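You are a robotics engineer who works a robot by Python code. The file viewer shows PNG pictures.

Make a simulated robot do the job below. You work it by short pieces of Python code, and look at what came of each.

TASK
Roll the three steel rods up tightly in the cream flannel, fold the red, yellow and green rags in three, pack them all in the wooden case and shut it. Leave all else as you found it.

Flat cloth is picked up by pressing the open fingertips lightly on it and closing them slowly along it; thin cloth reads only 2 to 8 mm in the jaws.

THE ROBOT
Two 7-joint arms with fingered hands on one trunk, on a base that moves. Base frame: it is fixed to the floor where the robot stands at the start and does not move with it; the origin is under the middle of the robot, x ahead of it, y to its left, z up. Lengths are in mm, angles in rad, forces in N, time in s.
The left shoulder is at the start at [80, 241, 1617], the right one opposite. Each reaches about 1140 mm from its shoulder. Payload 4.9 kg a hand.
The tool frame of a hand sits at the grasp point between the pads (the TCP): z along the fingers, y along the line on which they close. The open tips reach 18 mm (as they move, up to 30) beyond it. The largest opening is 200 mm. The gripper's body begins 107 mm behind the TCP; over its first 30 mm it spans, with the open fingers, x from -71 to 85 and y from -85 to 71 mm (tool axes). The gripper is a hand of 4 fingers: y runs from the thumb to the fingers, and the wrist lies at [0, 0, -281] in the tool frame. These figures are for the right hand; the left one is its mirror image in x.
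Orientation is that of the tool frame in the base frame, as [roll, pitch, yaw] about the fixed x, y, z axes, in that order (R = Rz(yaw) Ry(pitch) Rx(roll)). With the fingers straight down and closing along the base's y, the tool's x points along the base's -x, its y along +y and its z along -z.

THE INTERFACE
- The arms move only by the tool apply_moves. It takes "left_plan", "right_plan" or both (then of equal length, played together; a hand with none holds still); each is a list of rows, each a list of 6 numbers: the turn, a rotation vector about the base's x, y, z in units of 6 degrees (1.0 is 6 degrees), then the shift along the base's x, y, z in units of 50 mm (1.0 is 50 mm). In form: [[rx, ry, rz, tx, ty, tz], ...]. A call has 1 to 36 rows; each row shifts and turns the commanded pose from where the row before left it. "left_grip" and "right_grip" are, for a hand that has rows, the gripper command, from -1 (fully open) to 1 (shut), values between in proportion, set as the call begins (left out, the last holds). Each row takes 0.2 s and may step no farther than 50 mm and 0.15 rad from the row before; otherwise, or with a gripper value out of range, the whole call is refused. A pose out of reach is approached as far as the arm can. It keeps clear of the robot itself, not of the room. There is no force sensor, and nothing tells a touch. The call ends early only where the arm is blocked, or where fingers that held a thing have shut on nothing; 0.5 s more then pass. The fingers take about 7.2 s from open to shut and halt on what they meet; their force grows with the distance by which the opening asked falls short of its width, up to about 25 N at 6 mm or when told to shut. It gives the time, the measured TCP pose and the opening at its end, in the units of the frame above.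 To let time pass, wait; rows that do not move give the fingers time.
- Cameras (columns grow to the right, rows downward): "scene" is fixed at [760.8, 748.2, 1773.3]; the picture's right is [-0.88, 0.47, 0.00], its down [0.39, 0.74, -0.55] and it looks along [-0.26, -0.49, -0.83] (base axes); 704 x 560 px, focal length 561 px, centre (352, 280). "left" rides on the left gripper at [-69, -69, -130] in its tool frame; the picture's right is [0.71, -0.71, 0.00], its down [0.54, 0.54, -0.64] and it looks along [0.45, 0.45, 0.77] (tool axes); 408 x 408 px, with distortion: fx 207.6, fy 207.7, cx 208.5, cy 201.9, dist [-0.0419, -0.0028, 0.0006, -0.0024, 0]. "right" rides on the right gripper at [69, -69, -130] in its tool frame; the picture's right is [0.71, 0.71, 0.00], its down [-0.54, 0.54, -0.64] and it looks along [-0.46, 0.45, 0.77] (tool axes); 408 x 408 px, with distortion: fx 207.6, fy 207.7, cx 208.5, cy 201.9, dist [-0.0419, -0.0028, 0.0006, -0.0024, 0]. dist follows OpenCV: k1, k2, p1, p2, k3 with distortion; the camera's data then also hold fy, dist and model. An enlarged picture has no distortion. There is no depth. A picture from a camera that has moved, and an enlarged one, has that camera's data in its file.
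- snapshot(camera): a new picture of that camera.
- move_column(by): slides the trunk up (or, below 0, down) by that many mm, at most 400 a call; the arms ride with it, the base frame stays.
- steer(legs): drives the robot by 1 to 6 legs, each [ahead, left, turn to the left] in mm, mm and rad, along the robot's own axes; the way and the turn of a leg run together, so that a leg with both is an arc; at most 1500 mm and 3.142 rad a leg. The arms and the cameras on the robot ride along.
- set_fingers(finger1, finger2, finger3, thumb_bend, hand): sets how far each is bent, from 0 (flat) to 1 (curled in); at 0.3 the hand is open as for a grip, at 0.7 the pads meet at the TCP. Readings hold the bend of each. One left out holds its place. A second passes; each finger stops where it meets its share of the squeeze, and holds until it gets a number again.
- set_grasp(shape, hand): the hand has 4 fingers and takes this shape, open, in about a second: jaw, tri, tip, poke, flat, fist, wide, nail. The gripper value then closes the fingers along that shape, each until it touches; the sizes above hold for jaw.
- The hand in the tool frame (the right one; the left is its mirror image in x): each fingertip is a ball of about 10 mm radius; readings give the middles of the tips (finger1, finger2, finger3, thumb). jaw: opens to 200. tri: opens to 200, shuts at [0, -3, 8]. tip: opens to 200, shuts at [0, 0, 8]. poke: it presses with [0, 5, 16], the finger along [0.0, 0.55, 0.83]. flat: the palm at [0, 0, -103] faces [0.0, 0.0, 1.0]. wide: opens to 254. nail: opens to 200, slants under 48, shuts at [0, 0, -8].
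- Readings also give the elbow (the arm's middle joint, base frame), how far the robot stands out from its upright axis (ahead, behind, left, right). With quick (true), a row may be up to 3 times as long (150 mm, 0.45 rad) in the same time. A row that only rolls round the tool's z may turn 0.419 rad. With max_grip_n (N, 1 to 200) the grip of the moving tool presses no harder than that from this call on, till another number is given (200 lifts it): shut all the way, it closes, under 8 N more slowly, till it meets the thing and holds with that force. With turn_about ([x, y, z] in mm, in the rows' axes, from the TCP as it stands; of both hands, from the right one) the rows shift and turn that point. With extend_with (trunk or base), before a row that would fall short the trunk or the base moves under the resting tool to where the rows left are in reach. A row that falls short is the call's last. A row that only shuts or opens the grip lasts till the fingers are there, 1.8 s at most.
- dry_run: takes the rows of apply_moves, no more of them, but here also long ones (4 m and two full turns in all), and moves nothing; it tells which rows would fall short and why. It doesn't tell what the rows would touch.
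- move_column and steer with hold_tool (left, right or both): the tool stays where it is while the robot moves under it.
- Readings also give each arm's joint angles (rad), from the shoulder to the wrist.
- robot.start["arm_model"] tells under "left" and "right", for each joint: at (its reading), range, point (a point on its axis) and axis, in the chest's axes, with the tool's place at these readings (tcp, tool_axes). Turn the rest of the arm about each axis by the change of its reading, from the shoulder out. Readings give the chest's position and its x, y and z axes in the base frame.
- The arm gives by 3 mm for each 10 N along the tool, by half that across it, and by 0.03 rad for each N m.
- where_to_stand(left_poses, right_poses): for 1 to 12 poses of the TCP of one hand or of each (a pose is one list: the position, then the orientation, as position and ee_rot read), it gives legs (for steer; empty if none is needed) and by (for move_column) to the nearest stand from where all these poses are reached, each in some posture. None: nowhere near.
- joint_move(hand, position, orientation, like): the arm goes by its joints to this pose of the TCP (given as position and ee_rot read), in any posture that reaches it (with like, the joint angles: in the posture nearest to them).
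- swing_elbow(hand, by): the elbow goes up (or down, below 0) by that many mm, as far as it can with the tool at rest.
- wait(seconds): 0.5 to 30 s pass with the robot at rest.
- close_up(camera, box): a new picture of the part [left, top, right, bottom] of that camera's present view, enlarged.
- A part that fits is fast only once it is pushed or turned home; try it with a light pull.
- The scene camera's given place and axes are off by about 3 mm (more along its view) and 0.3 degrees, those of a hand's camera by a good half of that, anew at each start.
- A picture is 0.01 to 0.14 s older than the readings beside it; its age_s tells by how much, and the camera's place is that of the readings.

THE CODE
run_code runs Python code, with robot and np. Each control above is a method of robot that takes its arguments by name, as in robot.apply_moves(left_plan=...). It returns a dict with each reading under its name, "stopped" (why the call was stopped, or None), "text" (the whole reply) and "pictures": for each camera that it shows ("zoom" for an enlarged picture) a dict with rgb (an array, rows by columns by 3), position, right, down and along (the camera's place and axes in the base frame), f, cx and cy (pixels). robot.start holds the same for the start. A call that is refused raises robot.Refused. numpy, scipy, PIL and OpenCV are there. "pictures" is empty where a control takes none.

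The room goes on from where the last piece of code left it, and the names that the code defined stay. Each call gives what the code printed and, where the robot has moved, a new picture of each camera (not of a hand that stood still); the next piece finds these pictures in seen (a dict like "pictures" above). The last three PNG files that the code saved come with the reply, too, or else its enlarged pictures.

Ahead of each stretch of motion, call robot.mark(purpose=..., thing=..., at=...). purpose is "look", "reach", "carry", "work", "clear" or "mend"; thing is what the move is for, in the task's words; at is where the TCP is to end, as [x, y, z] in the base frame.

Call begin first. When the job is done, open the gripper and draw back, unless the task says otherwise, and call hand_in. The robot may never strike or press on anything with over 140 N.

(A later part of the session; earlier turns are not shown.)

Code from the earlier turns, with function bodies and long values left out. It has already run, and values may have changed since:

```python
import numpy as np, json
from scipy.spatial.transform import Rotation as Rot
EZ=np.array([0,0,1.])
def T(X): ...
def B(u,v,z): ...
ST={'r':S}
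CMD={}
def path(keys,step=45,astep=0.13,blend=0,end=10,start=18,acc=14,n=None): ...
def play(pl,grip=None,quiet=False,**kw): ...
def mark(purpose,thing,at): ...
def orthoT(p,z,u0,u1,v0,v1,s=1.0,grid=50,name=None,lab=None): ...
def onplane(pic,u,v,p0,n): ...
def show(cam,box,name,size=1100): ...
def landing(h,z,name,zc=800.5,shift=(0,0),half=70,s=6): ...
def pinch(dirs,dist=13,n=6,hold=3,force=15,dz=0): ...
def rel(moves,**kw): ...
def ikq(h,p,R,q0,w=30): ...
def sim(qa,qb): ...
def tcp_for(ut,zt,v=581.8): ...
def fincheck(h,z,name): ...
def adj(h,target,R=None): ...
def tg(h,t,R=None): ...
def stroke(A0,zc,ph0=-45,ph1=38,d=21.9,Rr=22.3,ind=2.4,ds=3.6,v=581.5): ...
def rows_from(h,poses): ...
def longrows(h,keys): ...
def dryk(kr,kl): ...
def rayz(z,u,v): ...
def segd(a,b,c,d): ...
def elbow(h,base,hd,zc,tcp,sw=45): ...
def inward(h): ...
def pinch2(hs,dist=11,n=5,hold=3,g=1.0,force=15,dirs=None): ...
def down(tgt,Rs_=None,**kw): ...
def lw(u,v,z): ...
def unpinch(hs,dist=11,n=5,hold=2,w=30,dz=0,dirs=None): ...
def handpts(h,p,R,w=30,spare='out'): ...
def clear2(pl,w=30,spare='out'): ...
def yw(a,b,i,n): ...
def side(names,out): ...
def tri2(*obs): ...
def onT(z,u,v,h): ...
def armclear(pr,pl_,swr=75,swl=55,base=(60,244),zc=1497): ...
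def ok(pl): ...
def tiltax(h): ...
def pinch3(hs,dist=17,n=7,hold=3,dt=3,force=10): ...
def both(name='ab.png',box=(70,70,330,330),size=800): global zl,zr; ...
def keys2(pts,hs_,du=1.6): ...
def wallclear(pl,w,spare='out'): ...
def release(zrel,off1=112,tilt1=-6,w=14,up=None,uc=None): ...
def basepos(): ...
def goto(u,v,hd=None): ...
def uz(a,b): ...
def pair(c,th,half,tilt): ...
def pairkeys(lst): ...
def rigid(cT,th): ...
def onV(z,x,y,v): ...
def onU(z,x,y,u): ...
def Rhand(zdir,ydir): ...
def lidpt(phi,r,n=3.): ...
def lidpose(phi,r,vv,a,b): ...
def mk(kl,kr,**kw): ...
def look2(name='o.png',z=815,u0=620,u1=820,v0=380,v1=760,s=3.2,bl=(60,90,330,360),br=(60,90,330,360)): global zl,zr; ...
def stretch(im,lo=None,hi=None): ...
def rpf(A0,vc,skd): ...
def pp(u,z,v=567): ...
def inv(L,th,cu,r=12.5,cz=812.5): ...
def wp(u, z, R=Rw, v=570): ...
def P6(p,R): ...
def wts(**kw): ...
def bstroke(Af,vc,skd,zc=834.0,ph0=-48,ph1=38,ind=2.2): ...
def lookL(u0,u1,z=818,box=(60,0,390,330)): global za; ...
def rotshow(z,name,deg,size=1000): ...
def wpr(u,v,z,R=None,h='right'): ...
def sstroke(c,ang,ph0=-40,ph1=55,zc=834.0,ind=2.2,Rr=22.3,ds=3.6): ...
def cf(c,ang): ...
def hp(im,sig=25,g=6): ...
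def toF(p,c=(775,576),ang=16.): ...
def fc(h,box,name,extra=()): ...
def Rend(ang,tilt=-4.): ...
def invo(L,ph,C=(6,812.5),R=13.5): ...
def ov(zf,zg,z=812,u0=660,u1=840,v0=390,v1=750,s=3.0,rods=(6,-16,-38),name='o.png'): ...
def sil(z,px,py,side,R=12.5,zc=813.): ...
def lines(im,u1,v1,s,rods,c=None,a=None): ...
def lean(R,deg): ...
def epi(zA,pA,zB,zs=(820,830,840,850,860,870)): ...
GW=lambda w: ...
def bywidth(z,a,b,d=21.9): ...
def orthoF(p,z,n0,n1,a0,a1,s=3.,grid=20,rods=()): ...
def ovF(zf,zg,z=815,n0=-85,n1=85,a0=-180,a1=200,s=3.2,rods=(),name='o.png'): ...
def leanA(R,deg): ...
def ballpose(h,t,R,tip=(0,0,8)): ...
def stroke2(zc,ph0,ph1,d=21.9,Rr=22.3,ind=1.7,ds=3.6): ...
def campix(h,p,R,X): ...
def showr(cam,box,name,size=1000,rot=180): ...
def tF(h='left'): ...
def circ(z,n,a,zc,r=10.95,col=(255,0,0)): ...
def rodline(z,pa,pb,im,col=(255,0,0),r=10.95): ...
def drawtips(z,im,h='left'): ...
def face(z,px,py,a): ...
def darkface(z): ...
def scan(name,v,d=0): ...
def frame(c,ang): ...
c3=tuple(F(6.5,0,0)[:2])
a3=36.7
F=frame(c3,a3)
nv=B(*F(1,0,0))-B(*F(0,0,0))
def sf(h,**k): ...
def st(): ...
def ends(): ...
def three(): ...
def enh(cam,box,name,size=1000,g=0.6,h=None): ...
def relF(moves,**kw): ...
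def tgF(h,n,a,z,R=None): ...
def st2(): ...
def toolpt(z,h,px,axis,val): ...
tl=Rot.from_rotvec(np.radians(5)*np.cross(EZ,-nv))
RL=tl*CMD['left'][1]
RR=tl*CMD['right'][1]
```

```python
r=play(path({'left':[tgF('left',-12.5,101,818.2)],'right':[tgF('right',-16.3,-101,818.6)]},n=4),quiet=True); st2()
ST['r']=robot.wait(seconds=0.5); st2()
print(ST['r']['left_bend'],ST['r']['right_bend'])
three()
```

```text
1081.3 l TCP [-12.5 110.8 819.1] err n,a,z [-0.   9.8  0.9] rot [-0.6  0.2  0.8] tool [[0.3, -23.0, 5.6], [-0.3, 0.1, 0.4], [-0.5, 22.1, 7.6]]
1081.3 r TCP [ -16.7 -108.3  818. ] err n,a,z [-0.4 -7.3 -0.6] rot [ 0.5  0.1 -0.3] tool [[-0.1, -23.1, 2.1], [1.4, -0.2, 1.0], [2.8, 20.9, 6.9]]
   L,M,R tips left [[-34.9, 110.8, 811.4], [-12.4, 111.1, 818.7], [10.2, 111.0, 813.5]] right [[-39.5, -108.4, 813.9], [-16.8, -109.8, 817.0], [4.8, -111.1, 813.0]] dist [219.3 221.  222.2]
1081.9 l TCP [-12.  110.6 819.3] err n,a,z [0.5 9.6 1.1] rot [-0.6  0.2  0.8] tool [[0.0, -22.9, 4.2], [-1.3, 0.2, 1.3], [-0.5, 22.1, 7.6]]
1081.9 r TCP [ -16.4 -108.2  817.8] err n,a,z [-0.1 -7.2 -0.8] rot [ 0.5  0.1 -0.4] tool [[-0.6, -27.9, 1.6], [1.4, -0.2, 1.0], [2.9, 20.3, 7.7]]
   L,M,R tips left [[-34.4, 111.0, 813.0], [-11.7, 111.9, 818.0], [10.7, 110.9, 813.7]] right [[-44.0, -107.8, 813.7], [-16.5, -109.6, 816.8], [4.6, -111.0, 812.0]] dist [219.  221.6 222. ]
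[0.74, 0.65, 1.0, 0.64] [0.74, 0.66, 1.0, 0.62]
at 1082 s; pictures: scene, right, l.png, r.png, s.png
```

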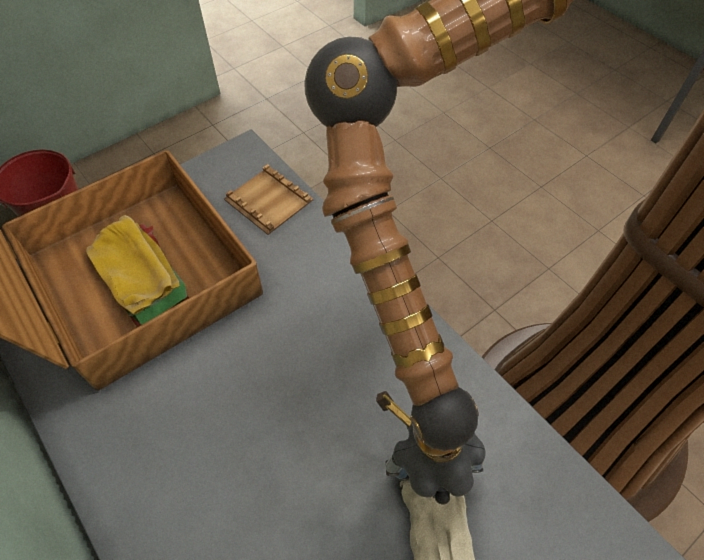

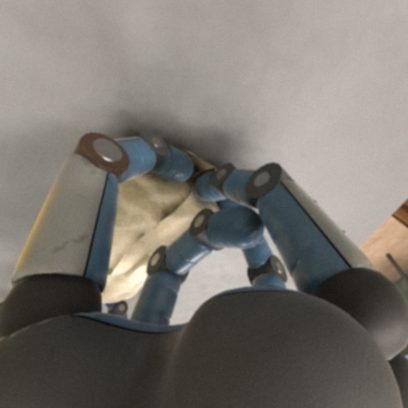

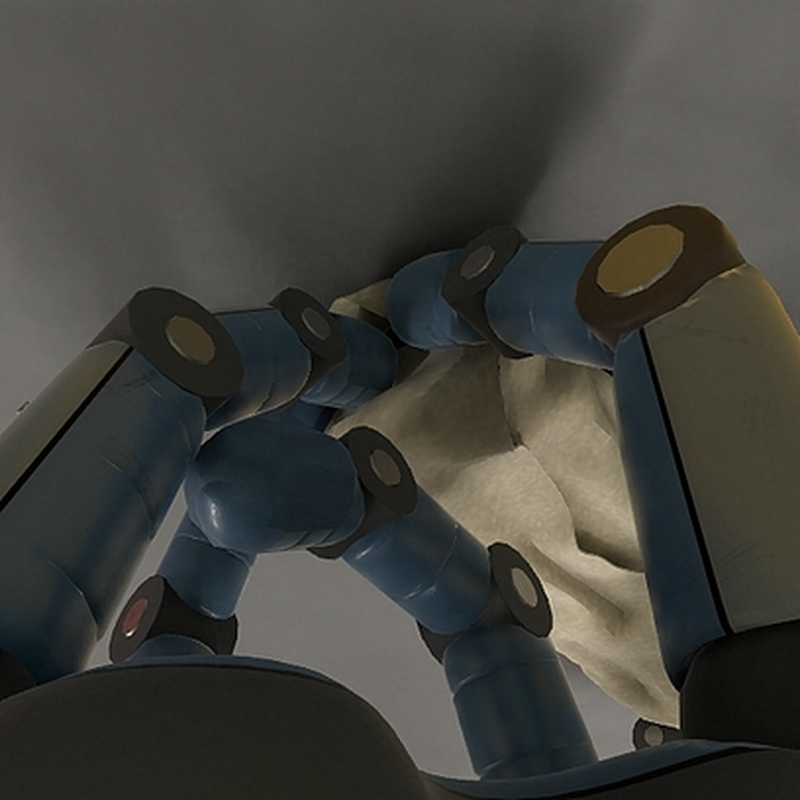

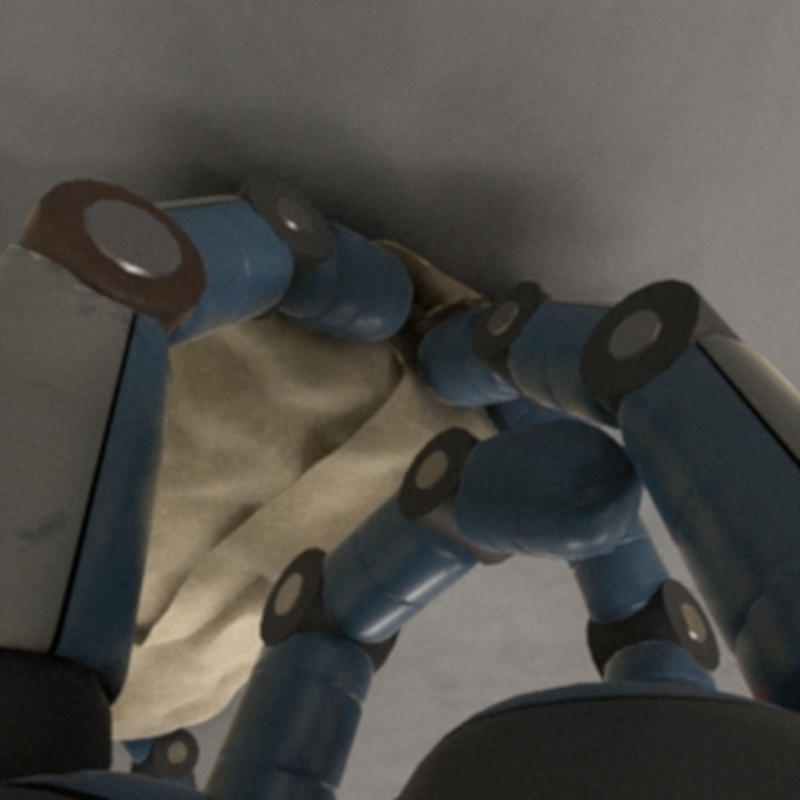

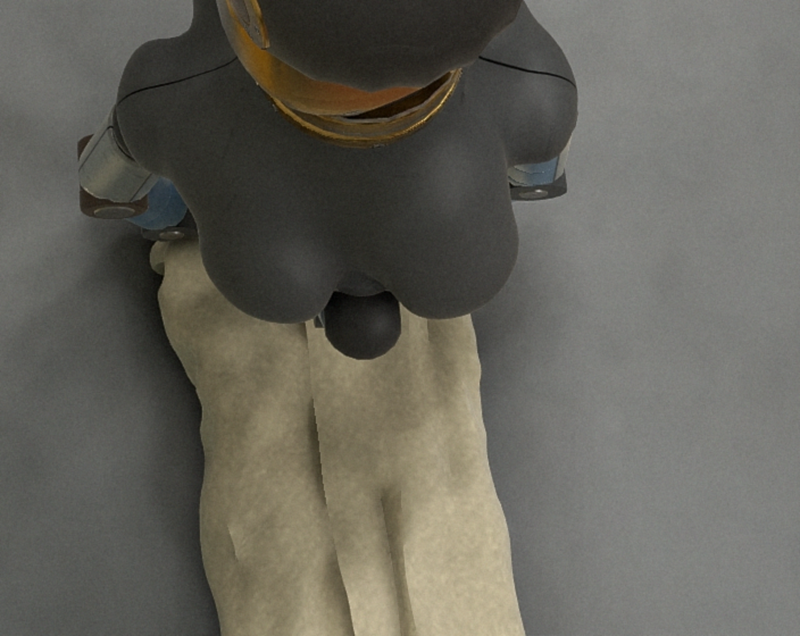

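```python
r=play(path({'left':[tgF('left',-12.5,103.5,818.2)],'right':[tgF('right',-16.3,-103.5,818.6)]},n=1),quiet=True); st2()
ST['r']=robot.wait(seconds=1.0); st2()
print(ST['r']['left_bend'],ST['r']['right_bend'])
three()
```

```text
1082.3 l TCP [-11.8 110.7 819.2] err n,a,z [0.7 7.2 1. ] rot [-0.5  0.2  0.7] tool [[0.0, -22.9, 4.2], [-1.3, 0.2, 1.3], [-0.5, 22.1, 7.6]]
1082.3 r TCP [ -16.3 -108.5  817.8] err n,a,z [-0.  -5.  -0.8] rot [ 0.3  0.1 -0.4] tool [[-0.1, -28.9, 1.0], [1.4, -0.2, 1.0], [2.9, 20.3, 7.7]]
   L,M,R tips left [[-34.2, 111.1, 812.9], [-11.4, 112.0, 817.9], [10.9, 111.0, 813.6]] right [[-45.0, -108.7, 814.2], [-16.4, -109.9, 816.8], [4.6, -111.3, 811.9]] dist [220.1 222.  222.4]
1083.3 l TCP [-11.7 110.7 819.2] err n,a,z [0.8 7.2 1. ] rot [-0.5  0.2  0.6] tool [[0.0, -22.9, 4.2], [-1.3, 0.2, 1.3], [-0.5, 22.1, 7.6]]
1083.3 r TCP [ -16.4 -108.6  817.8] err n,a,z [-0.1 -5.1 -0.8] rot [ 0.3  0.2 -0.3] tool [[0.2, -28.9, -0.7], [1.4, -0.2, 1.0], [2.9, 20.3, 7.7]]
   L,M,R tips left [[-34.1, 111.0, 812.9], [-11.3, 112.0, 817.9], [11.0, 111.0, 813.6]] right [[-45.2, -109.0, 815.9], [-16.5, -110.0, 816.8], [4.6, -111.4, 812.0]] dist [220.3 222.1 222.5]
[0.74, 0.65, 1.0, 0.64] [0.74, 0.66, 1.0, 0.6]
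at 1083 s; pictures: scene, l.png, r.png, s.png
```

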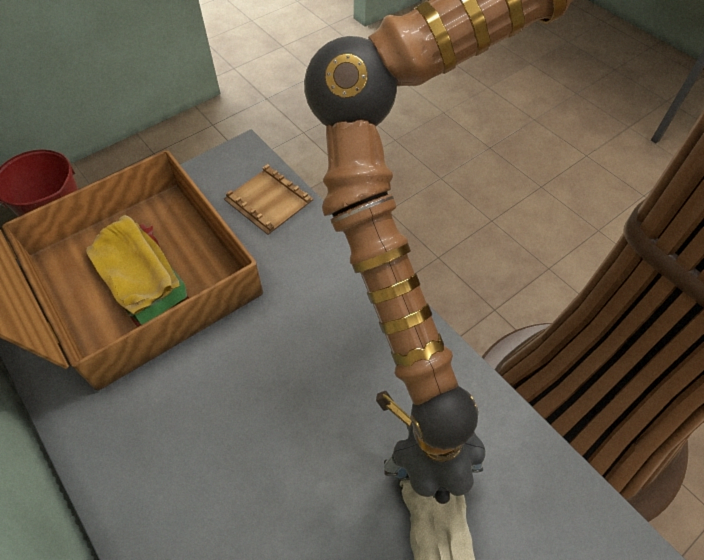

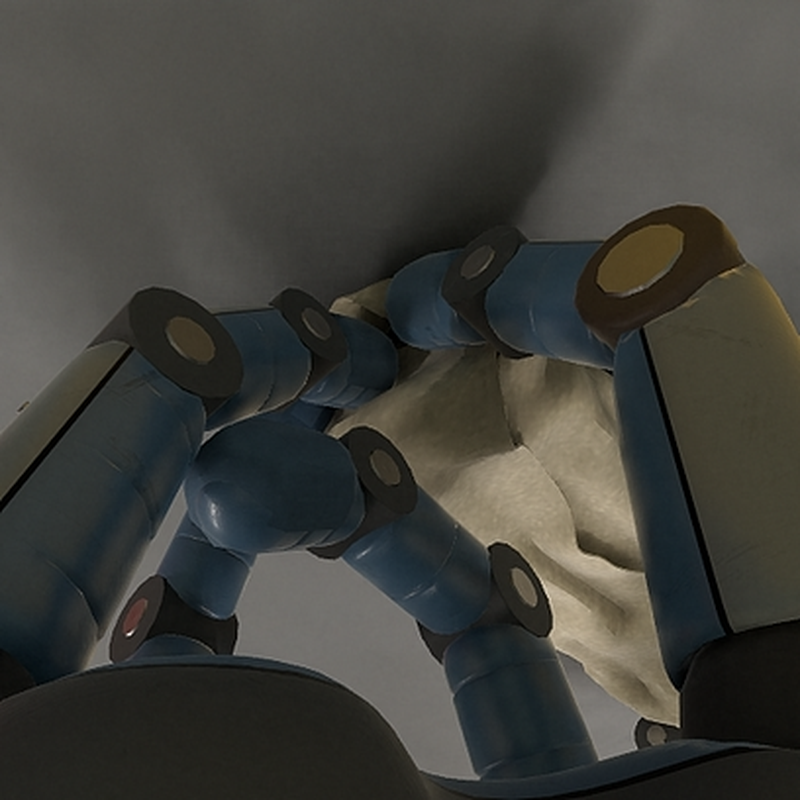

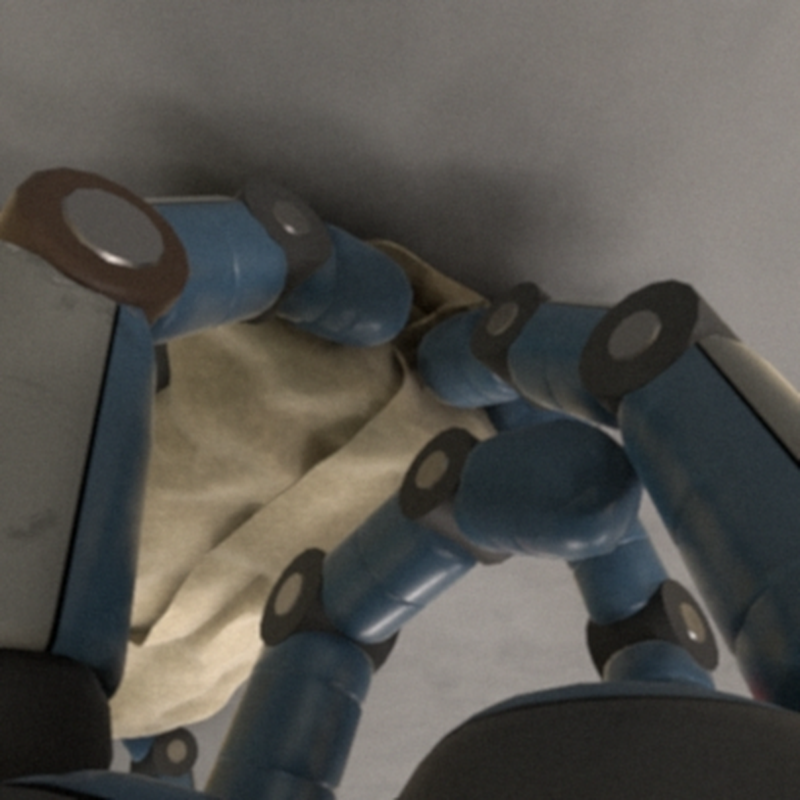

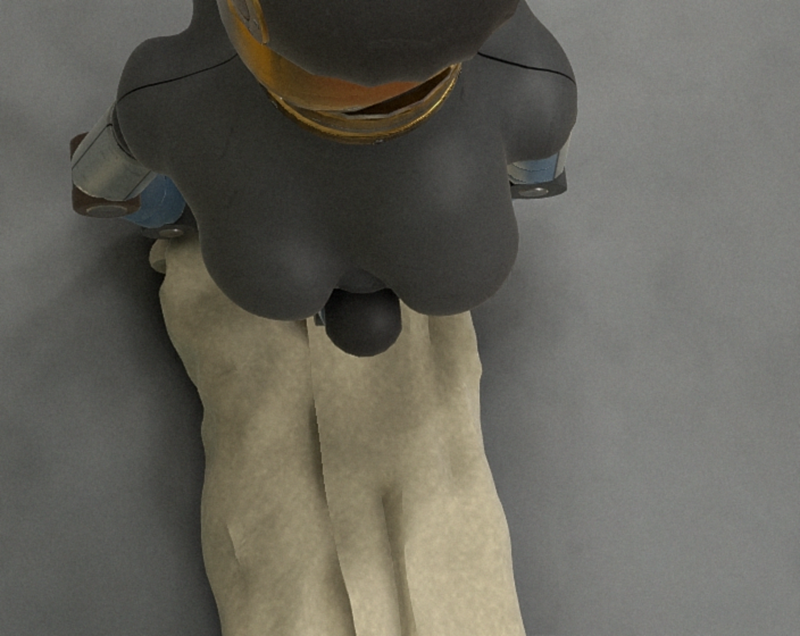

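```python
mark('carry','roll of steel rods in the cream flannel',CMD['left'][0]+B(0,0,14))
r=play(rel({'left':[(0,0,14)],'right':[(0,0,15)]},n=5),quiet=True); st2()
ST['r']=robot.wait(seconds=1.0); st2()
print(ST['r']['left_bend'],ST['r']['right_bend'])
three()
```

```text
1084.7 l TCP [-11.9 110.5 833.2] err n,a,z [0.6 7.  1. ] rot [-0.5  0.3  0.6] tool [[0.1, -23.2, 4.8], [0.7, 0.6, -0.2], [-0.5, 22.1, 7.6]]
1084.7 r TCP [ -17.1 -108.6  831.1] err n,a,z [-0.8 -5.1 -2.5] rot [ 0.2  0.  -0.5] tool [[0.4, -30.2, -4.4], [0.0, 0.0, 0.8], [0.6, 21.7, 8.2]]
   L,M,R tips left [[-34.5, 110.7, 826.3], [-11.3, 109.8, 833.4], [10.8, 110.8, 827.7]] right [[-47.6, -109.2, 832.8], [-17.1, -108.6, 830.3], [5.2, -109.0, 824.8]] dist [220.4 218.5 219.9]
1085.7 l TCP [-11.9 110.5 833.2] err n,a,z [0.6 7.  1. ] rot [-0.5  0.3  0.6] tool [[0.1, -23.2, 4.8], [0.7, 0.6, -0.2], [-0.5, 22.1, 7.6]]
1085.7 r TCP [ -17.1 -108.6  831. ] err n,a,z [-0.8 -5.1 -2.6] rot [ 0.2  0.  -0.5] tool [[0.4, -30.2, -4.4], [0.0, 0.0, 0.8], [0.6, 21.7, 8.2]]
   L,M,R tips left [[-34.5, 110.7, 826.3], [-11.3, 109.8, 833.4], [10.8, 110.8, 827.7]] right [[-47.6, -109.2, 832.7], [-17.1, -108.6, 830.2], [5.2, -109.0, 824.7]] dist [220.4 218.5 219.9]
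[0.75, 0.65, 1.0, 0.64] [0.75, 0.65, 1.0, 0.59]
at 1086 s; pictures: scene, right, left, l.png, r.png, s.png
```

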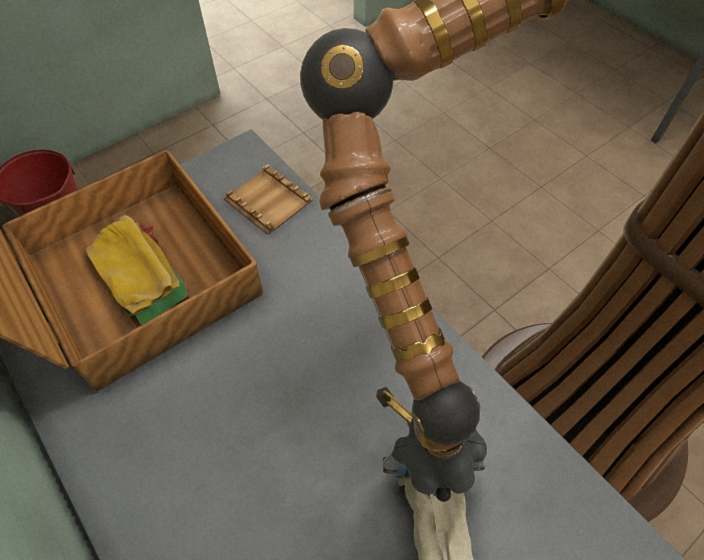

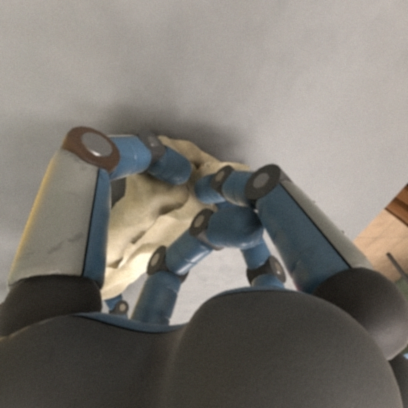

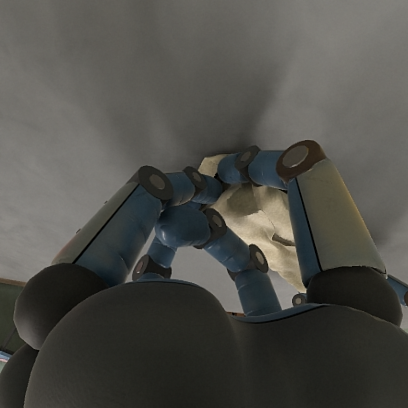

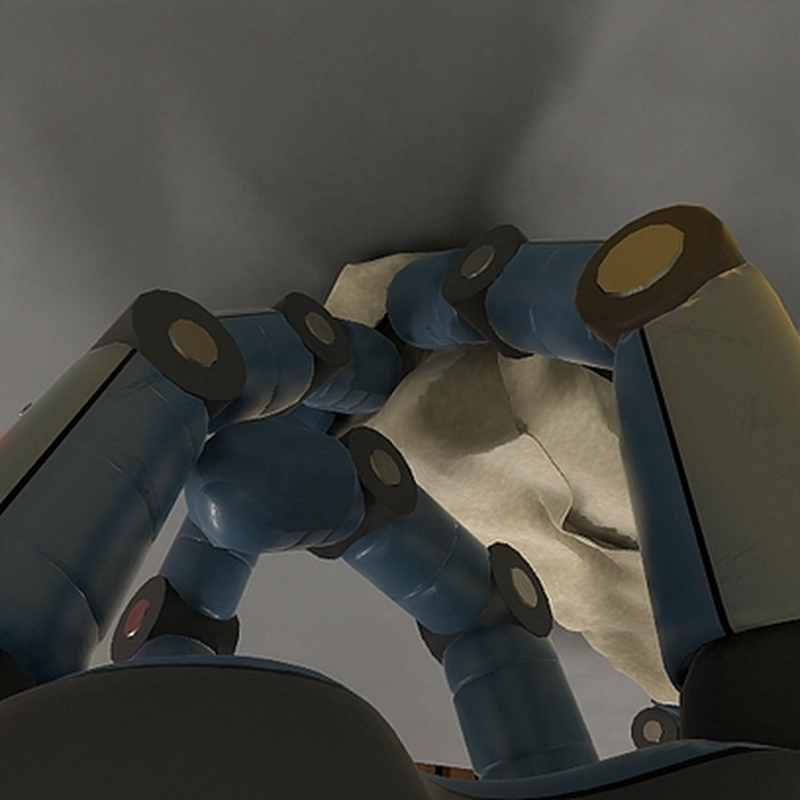

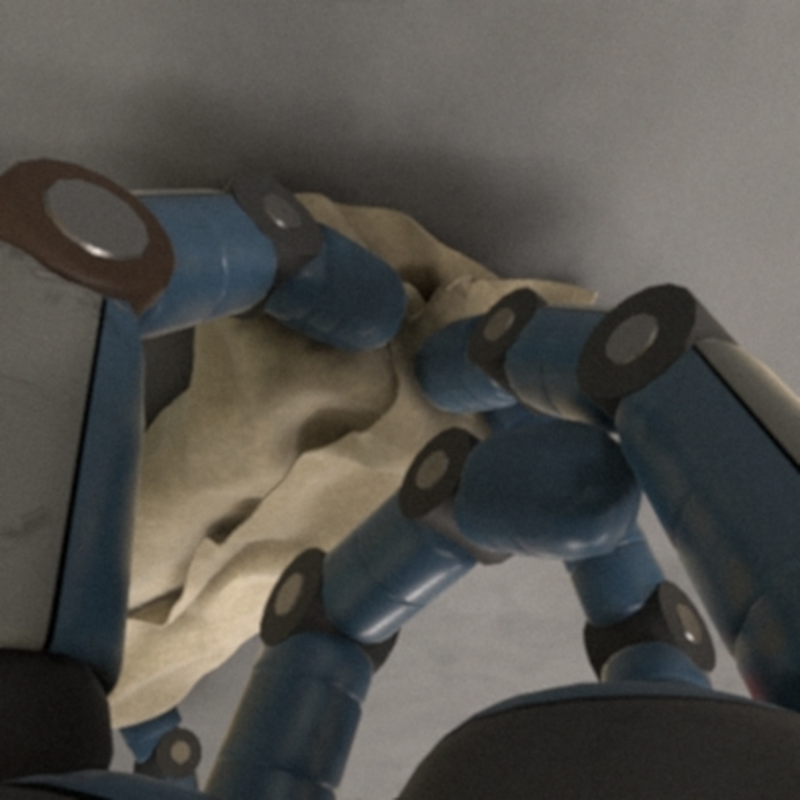

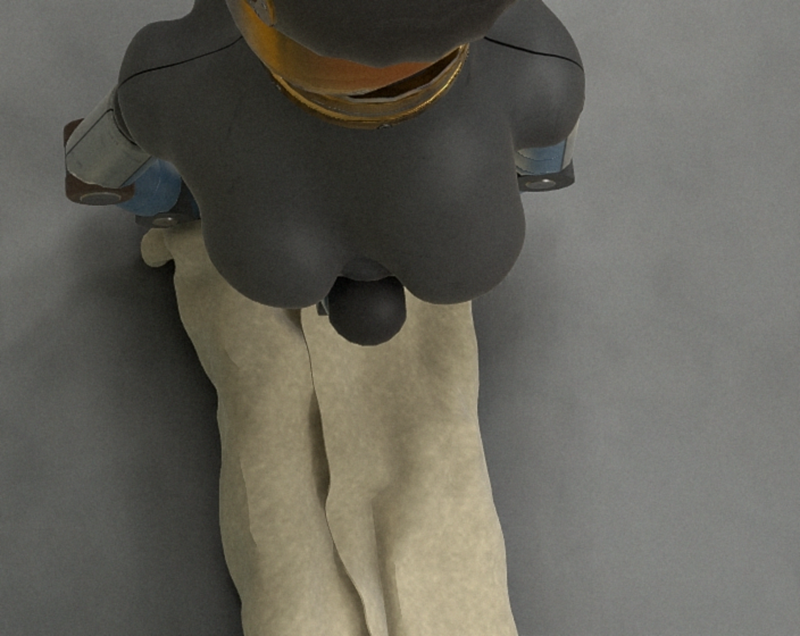

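```python
zl=show('left',[100,80,340,320],'l.png',800); zr=show('right',[70,80,310,320],'r.png',800)
def rayF(z,px,dz=0):
    q=np.array(px)/z['k']; d=np.array(z['along'])+(q[0]-z['cx'])/z['f']*np.array(z['right'])+(q[1]-z['cy'])/z['f']*np.array(z['down'])
    o=np.array(z['position'])+dz*EZ; return o,d/np.linalg.norm(d)
def rise(z,p0,p1,dz,z0=828):
    o,d=rayF(z,p0,-dz); X=o+d*(z0-o[2])/d[2]; o1,d1=rayF(z,p1)
    A=np.c_[EZ,-d1]; s,*_=np.linalg.lstsq(A,o1-X,rcond=None); res=np.linalg.norm(X+s[0]*EZ-o1-s[1]*d1)
    return np.round(toF(T(X),c3,a3),0),'rise',round(s[0],1),'res',round(res,1)
for p0,p1 in [((515,445),(520,425)),((578,553),(567,513)),((645,572),(640,545)),((505,360),(503,358)),((530,545),(533,522))]: print('L',rise(zl,p0,p1,14))
for p0,p1 in [((392,360),(392,375)),((315,460),(318,435)),((215,560),(210,540)),((140,642),(170,622)),((240,515),(240,510))]: print('R',rise(zr,p0,p1,13.2))
z=enh('left',[170,130,350,310],'l.png',size=1100,g=0.75,h='left')
z=enh('right',[80,120,260,300],'r.png',size=1100,g=0.9,h='right')
z=show('scene',[390,490,490,560],'s.png',1100)
```

```text
L (array([-30.,  73.]), 'rise', np.float64(7.4), 'res', np.float64(1.9))
L (array([-18.,  24.]), 'rise', np.float64(-0.6), 'res', np.float64(0.8))
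L (array([-28.,   4.]), 'rise', np.float64(4.6), 'res', np.float64(0.7))
L (array([-44.,  96.]), 'rise', np.float64(13.2), 'res', np.float64(0.4))
L (array([-9., 36.]), 'rise', np.float64(6.1), 'res', np.float64(1.8))
R (array([ -36., -107.]), 'rise', np.float64(18.3), 'res', np.float64(0.1))
R (array([-30., -70.]), 'rise', np.float64(4.5), 'res', np.float64(0.1))
R (array([-26., -16.]), 'rise', np.float64(6.8), 'res', np.float64(2.7))
R (array([-20.,  40.]), 'rise', np.float64(4.7), 'res', np.float64(7.4))
R (array([-32., -39.]), 'rise', np.float64(11.6), 'res', np.float64(0.3))
at 1086 s; pictures: l.png, r.png, s.png
```

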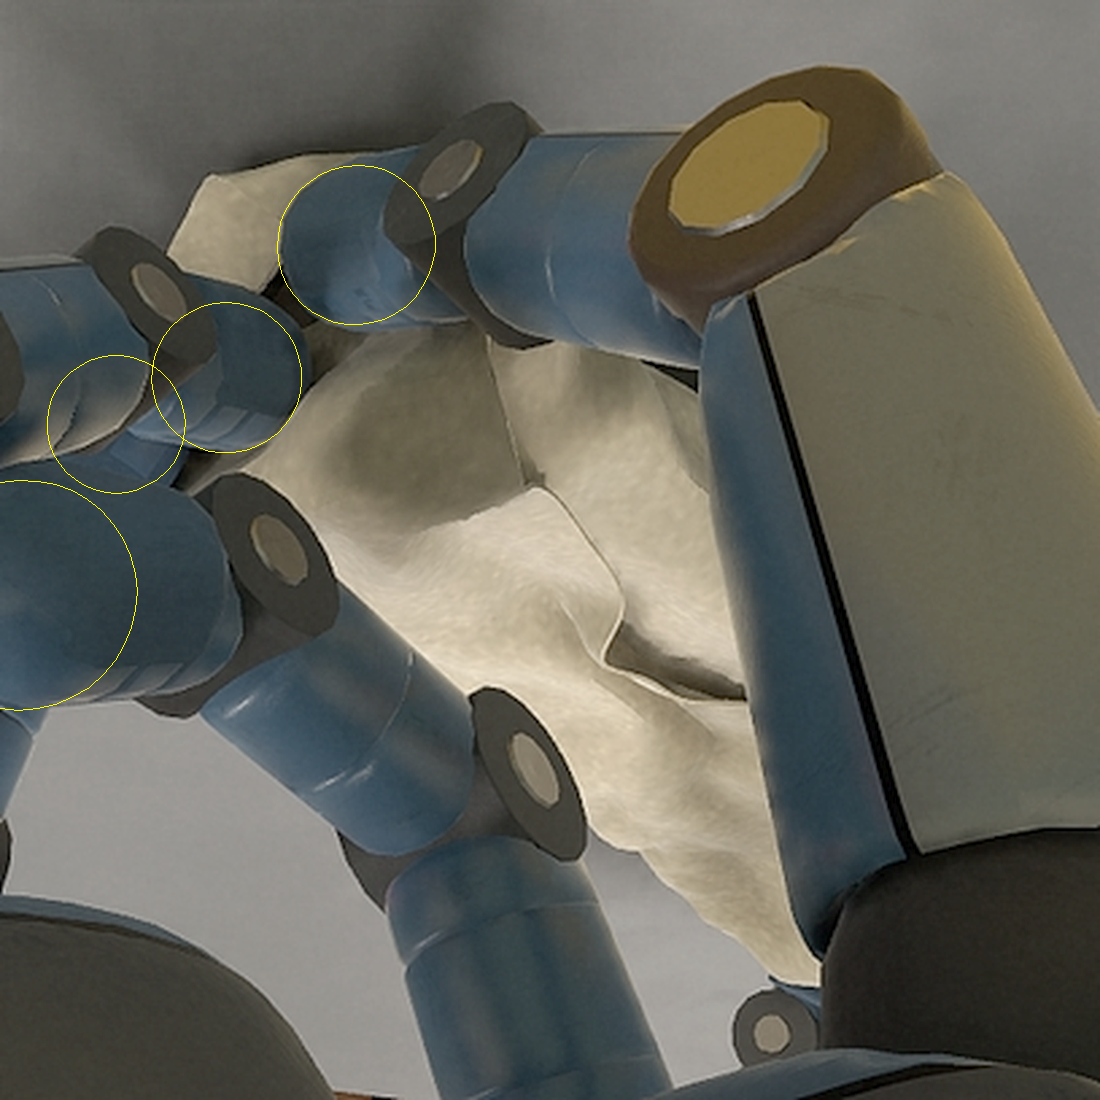

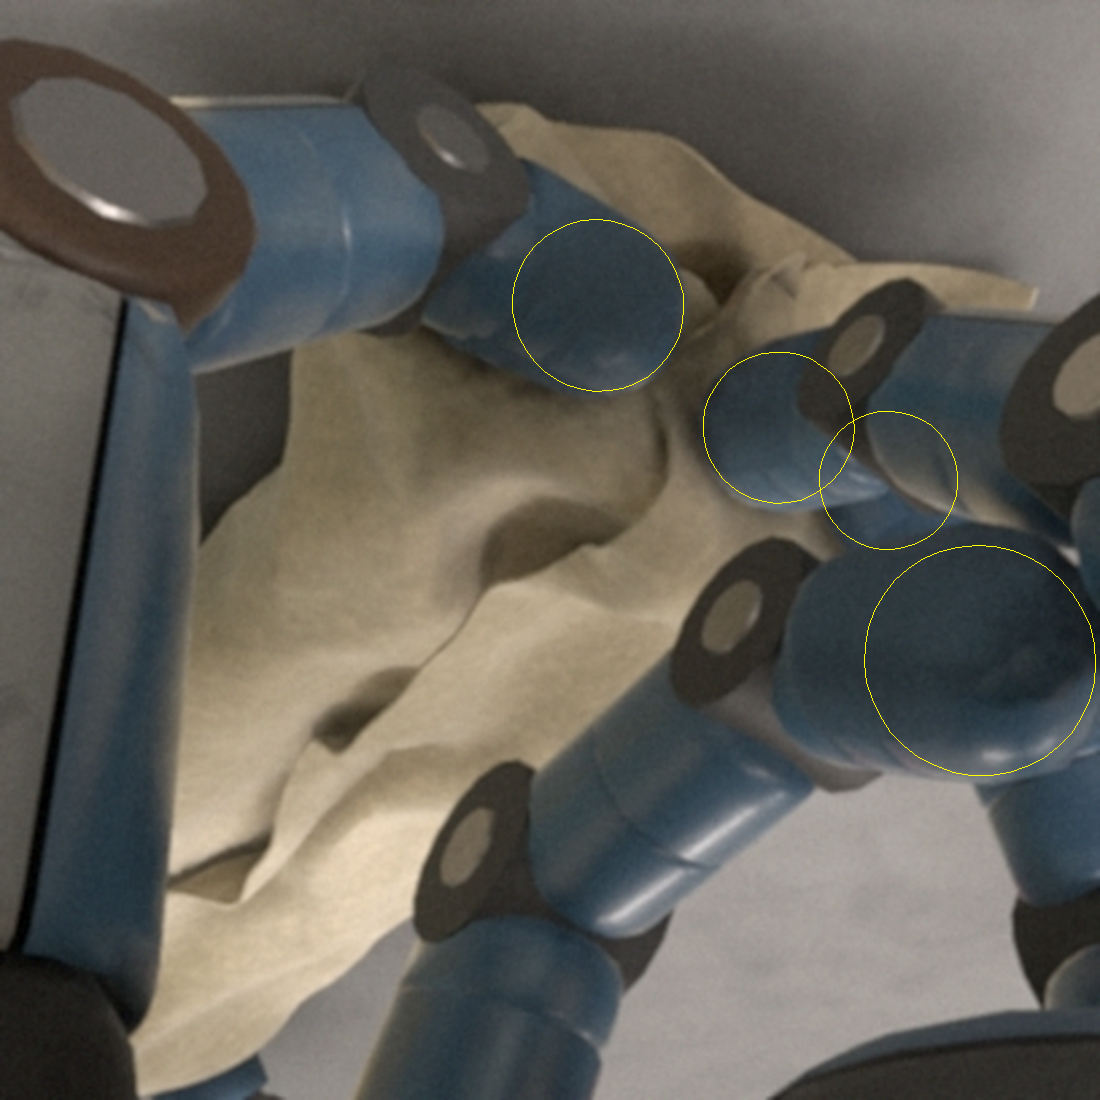

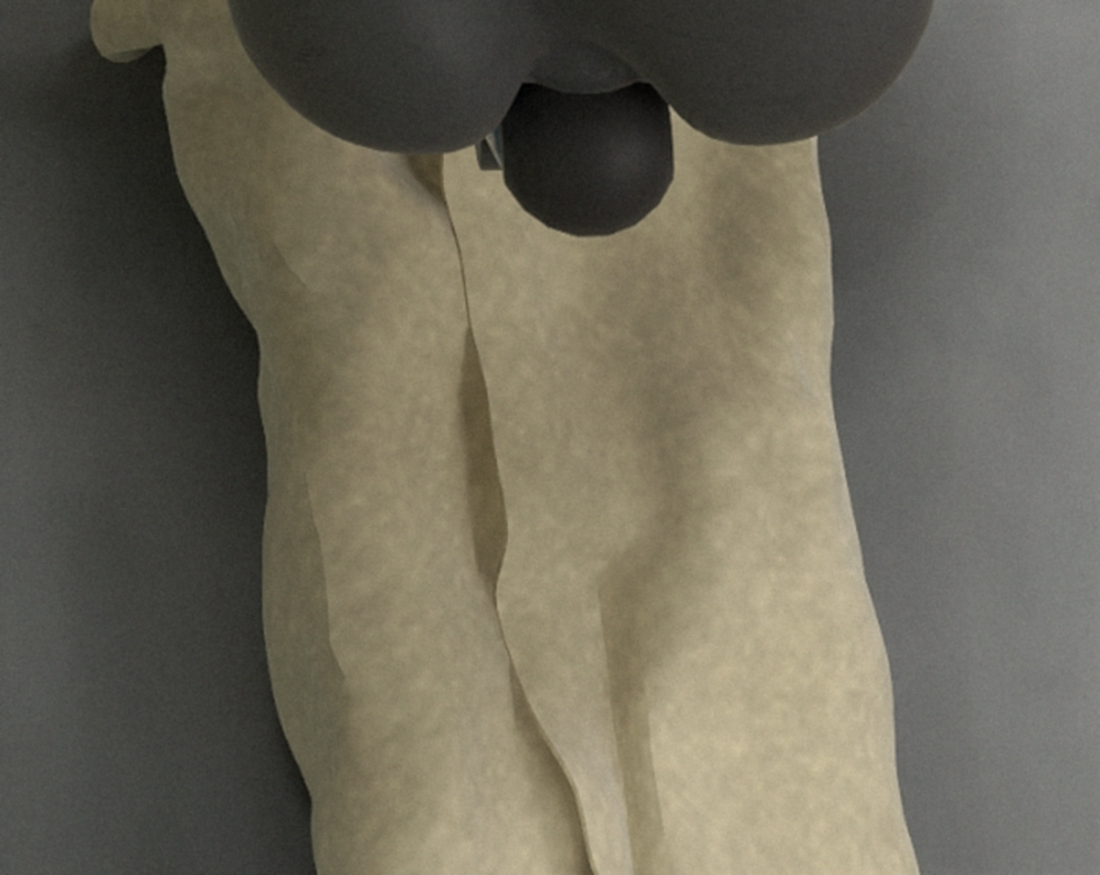

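```python
r=play(rel({'left':[(0,0,-5)]},n=2),quiet=True); st2()
z=enh('left',[170,130,350,310],'l.png',size=1100,g=0.75,h='left')
```

```text
1086.6 l TCP [-11.9 110.8 828.5] err n,a,z [0.6 7.3 1.3] rot [-0.5  0.3  0.6] tool [[0.1, -23.2, 4.8], [0.7, 0.6, -0.2], [-0.5, 22.1, 7.6]]
1086.6 r TCP [ -17.  -108.2  831.2] err n,a,z [-0.7 -4.7 -2.4] rot [ 0.2  0.  -0.4] tool [[0.1, -30.1, -5.0], [0.0, 0.0, 0.8], [0.6, 21.7, 8.2]]
   L,M,R tips left [[-34.6, 111.0, 821.6], [-11.4, 110.1, 828.7], [10.8, 111.1, 823.0]] right [[-47.4, -108.5, 833.5], [-16.9, -108.2, 830.4], [5.4, -108.7, 824.9]] dist [220.2 218.4 219.9]
at 1087 s; pictures: scene, left, l.png
```

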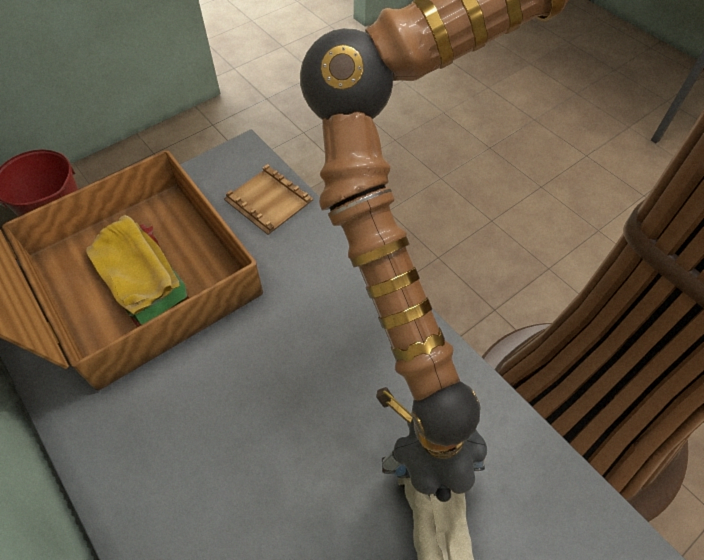

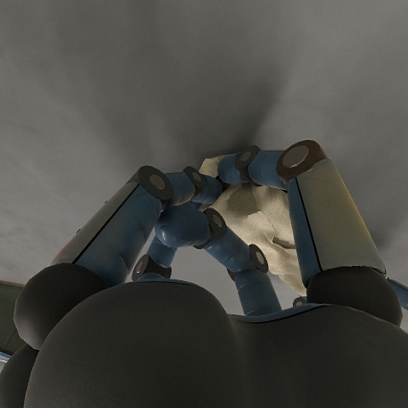

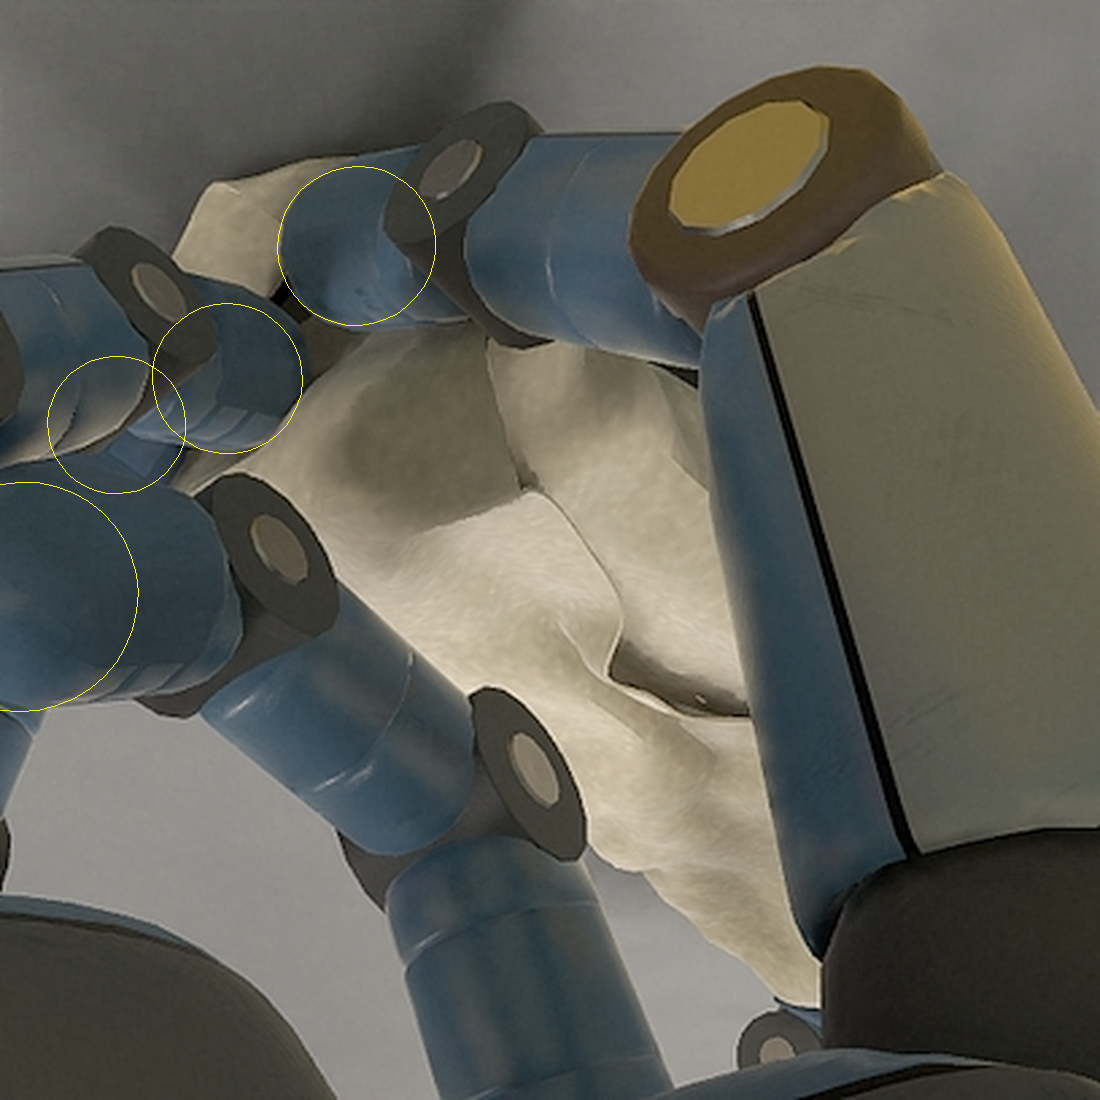

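```python
r=play(rel({'left':[(0,0,15)],'right':[(0,0,10)]},n=4),quiet=True); st2()
z=enh('left',[170,130,350,310],'l.png',size=1100,g=0.75,h='left')
z=enh('right',[80,120,260,300],'r.png',size=1100,g=0.9,h='right')
z=show('scene',[390,490,490,560],'s.png',1100)
```

```text
1087.7 l TCP [-12.  110.5 842.3] err n,a,z [0.5 7.  0.1] rot [-0.6  0.3  0.7] tool [[0.1, -23.2, 4.8], [0.7, 0.6, -0.2], [0.8, 21.0, 7.9]]
1087.7 r TCP [ -17.3 -107.9  841.5] err n,a,z [-1.  -4.4 -2.1] rot [ 0.1  0.  -0.5] tool [[0.1, -31.4, -6.9], [0.0, 0.0, 0.8], [-0.4, 21.6, 8.6]]
   L,M,R tips left [[-34.6, 110.7, 835.4], [-11.4, 109.8, 842.5], [9.7, 109.5, 836.4]] right [[-49.1, -108.3, 845.6], [-17.2, -107.9, 840.7], [5.0, -107.4, 834.8]] dist [219.7 217.8 217. ]
at 1088 s; pictures: scene, right, left, l.png, r.png, s.png
```

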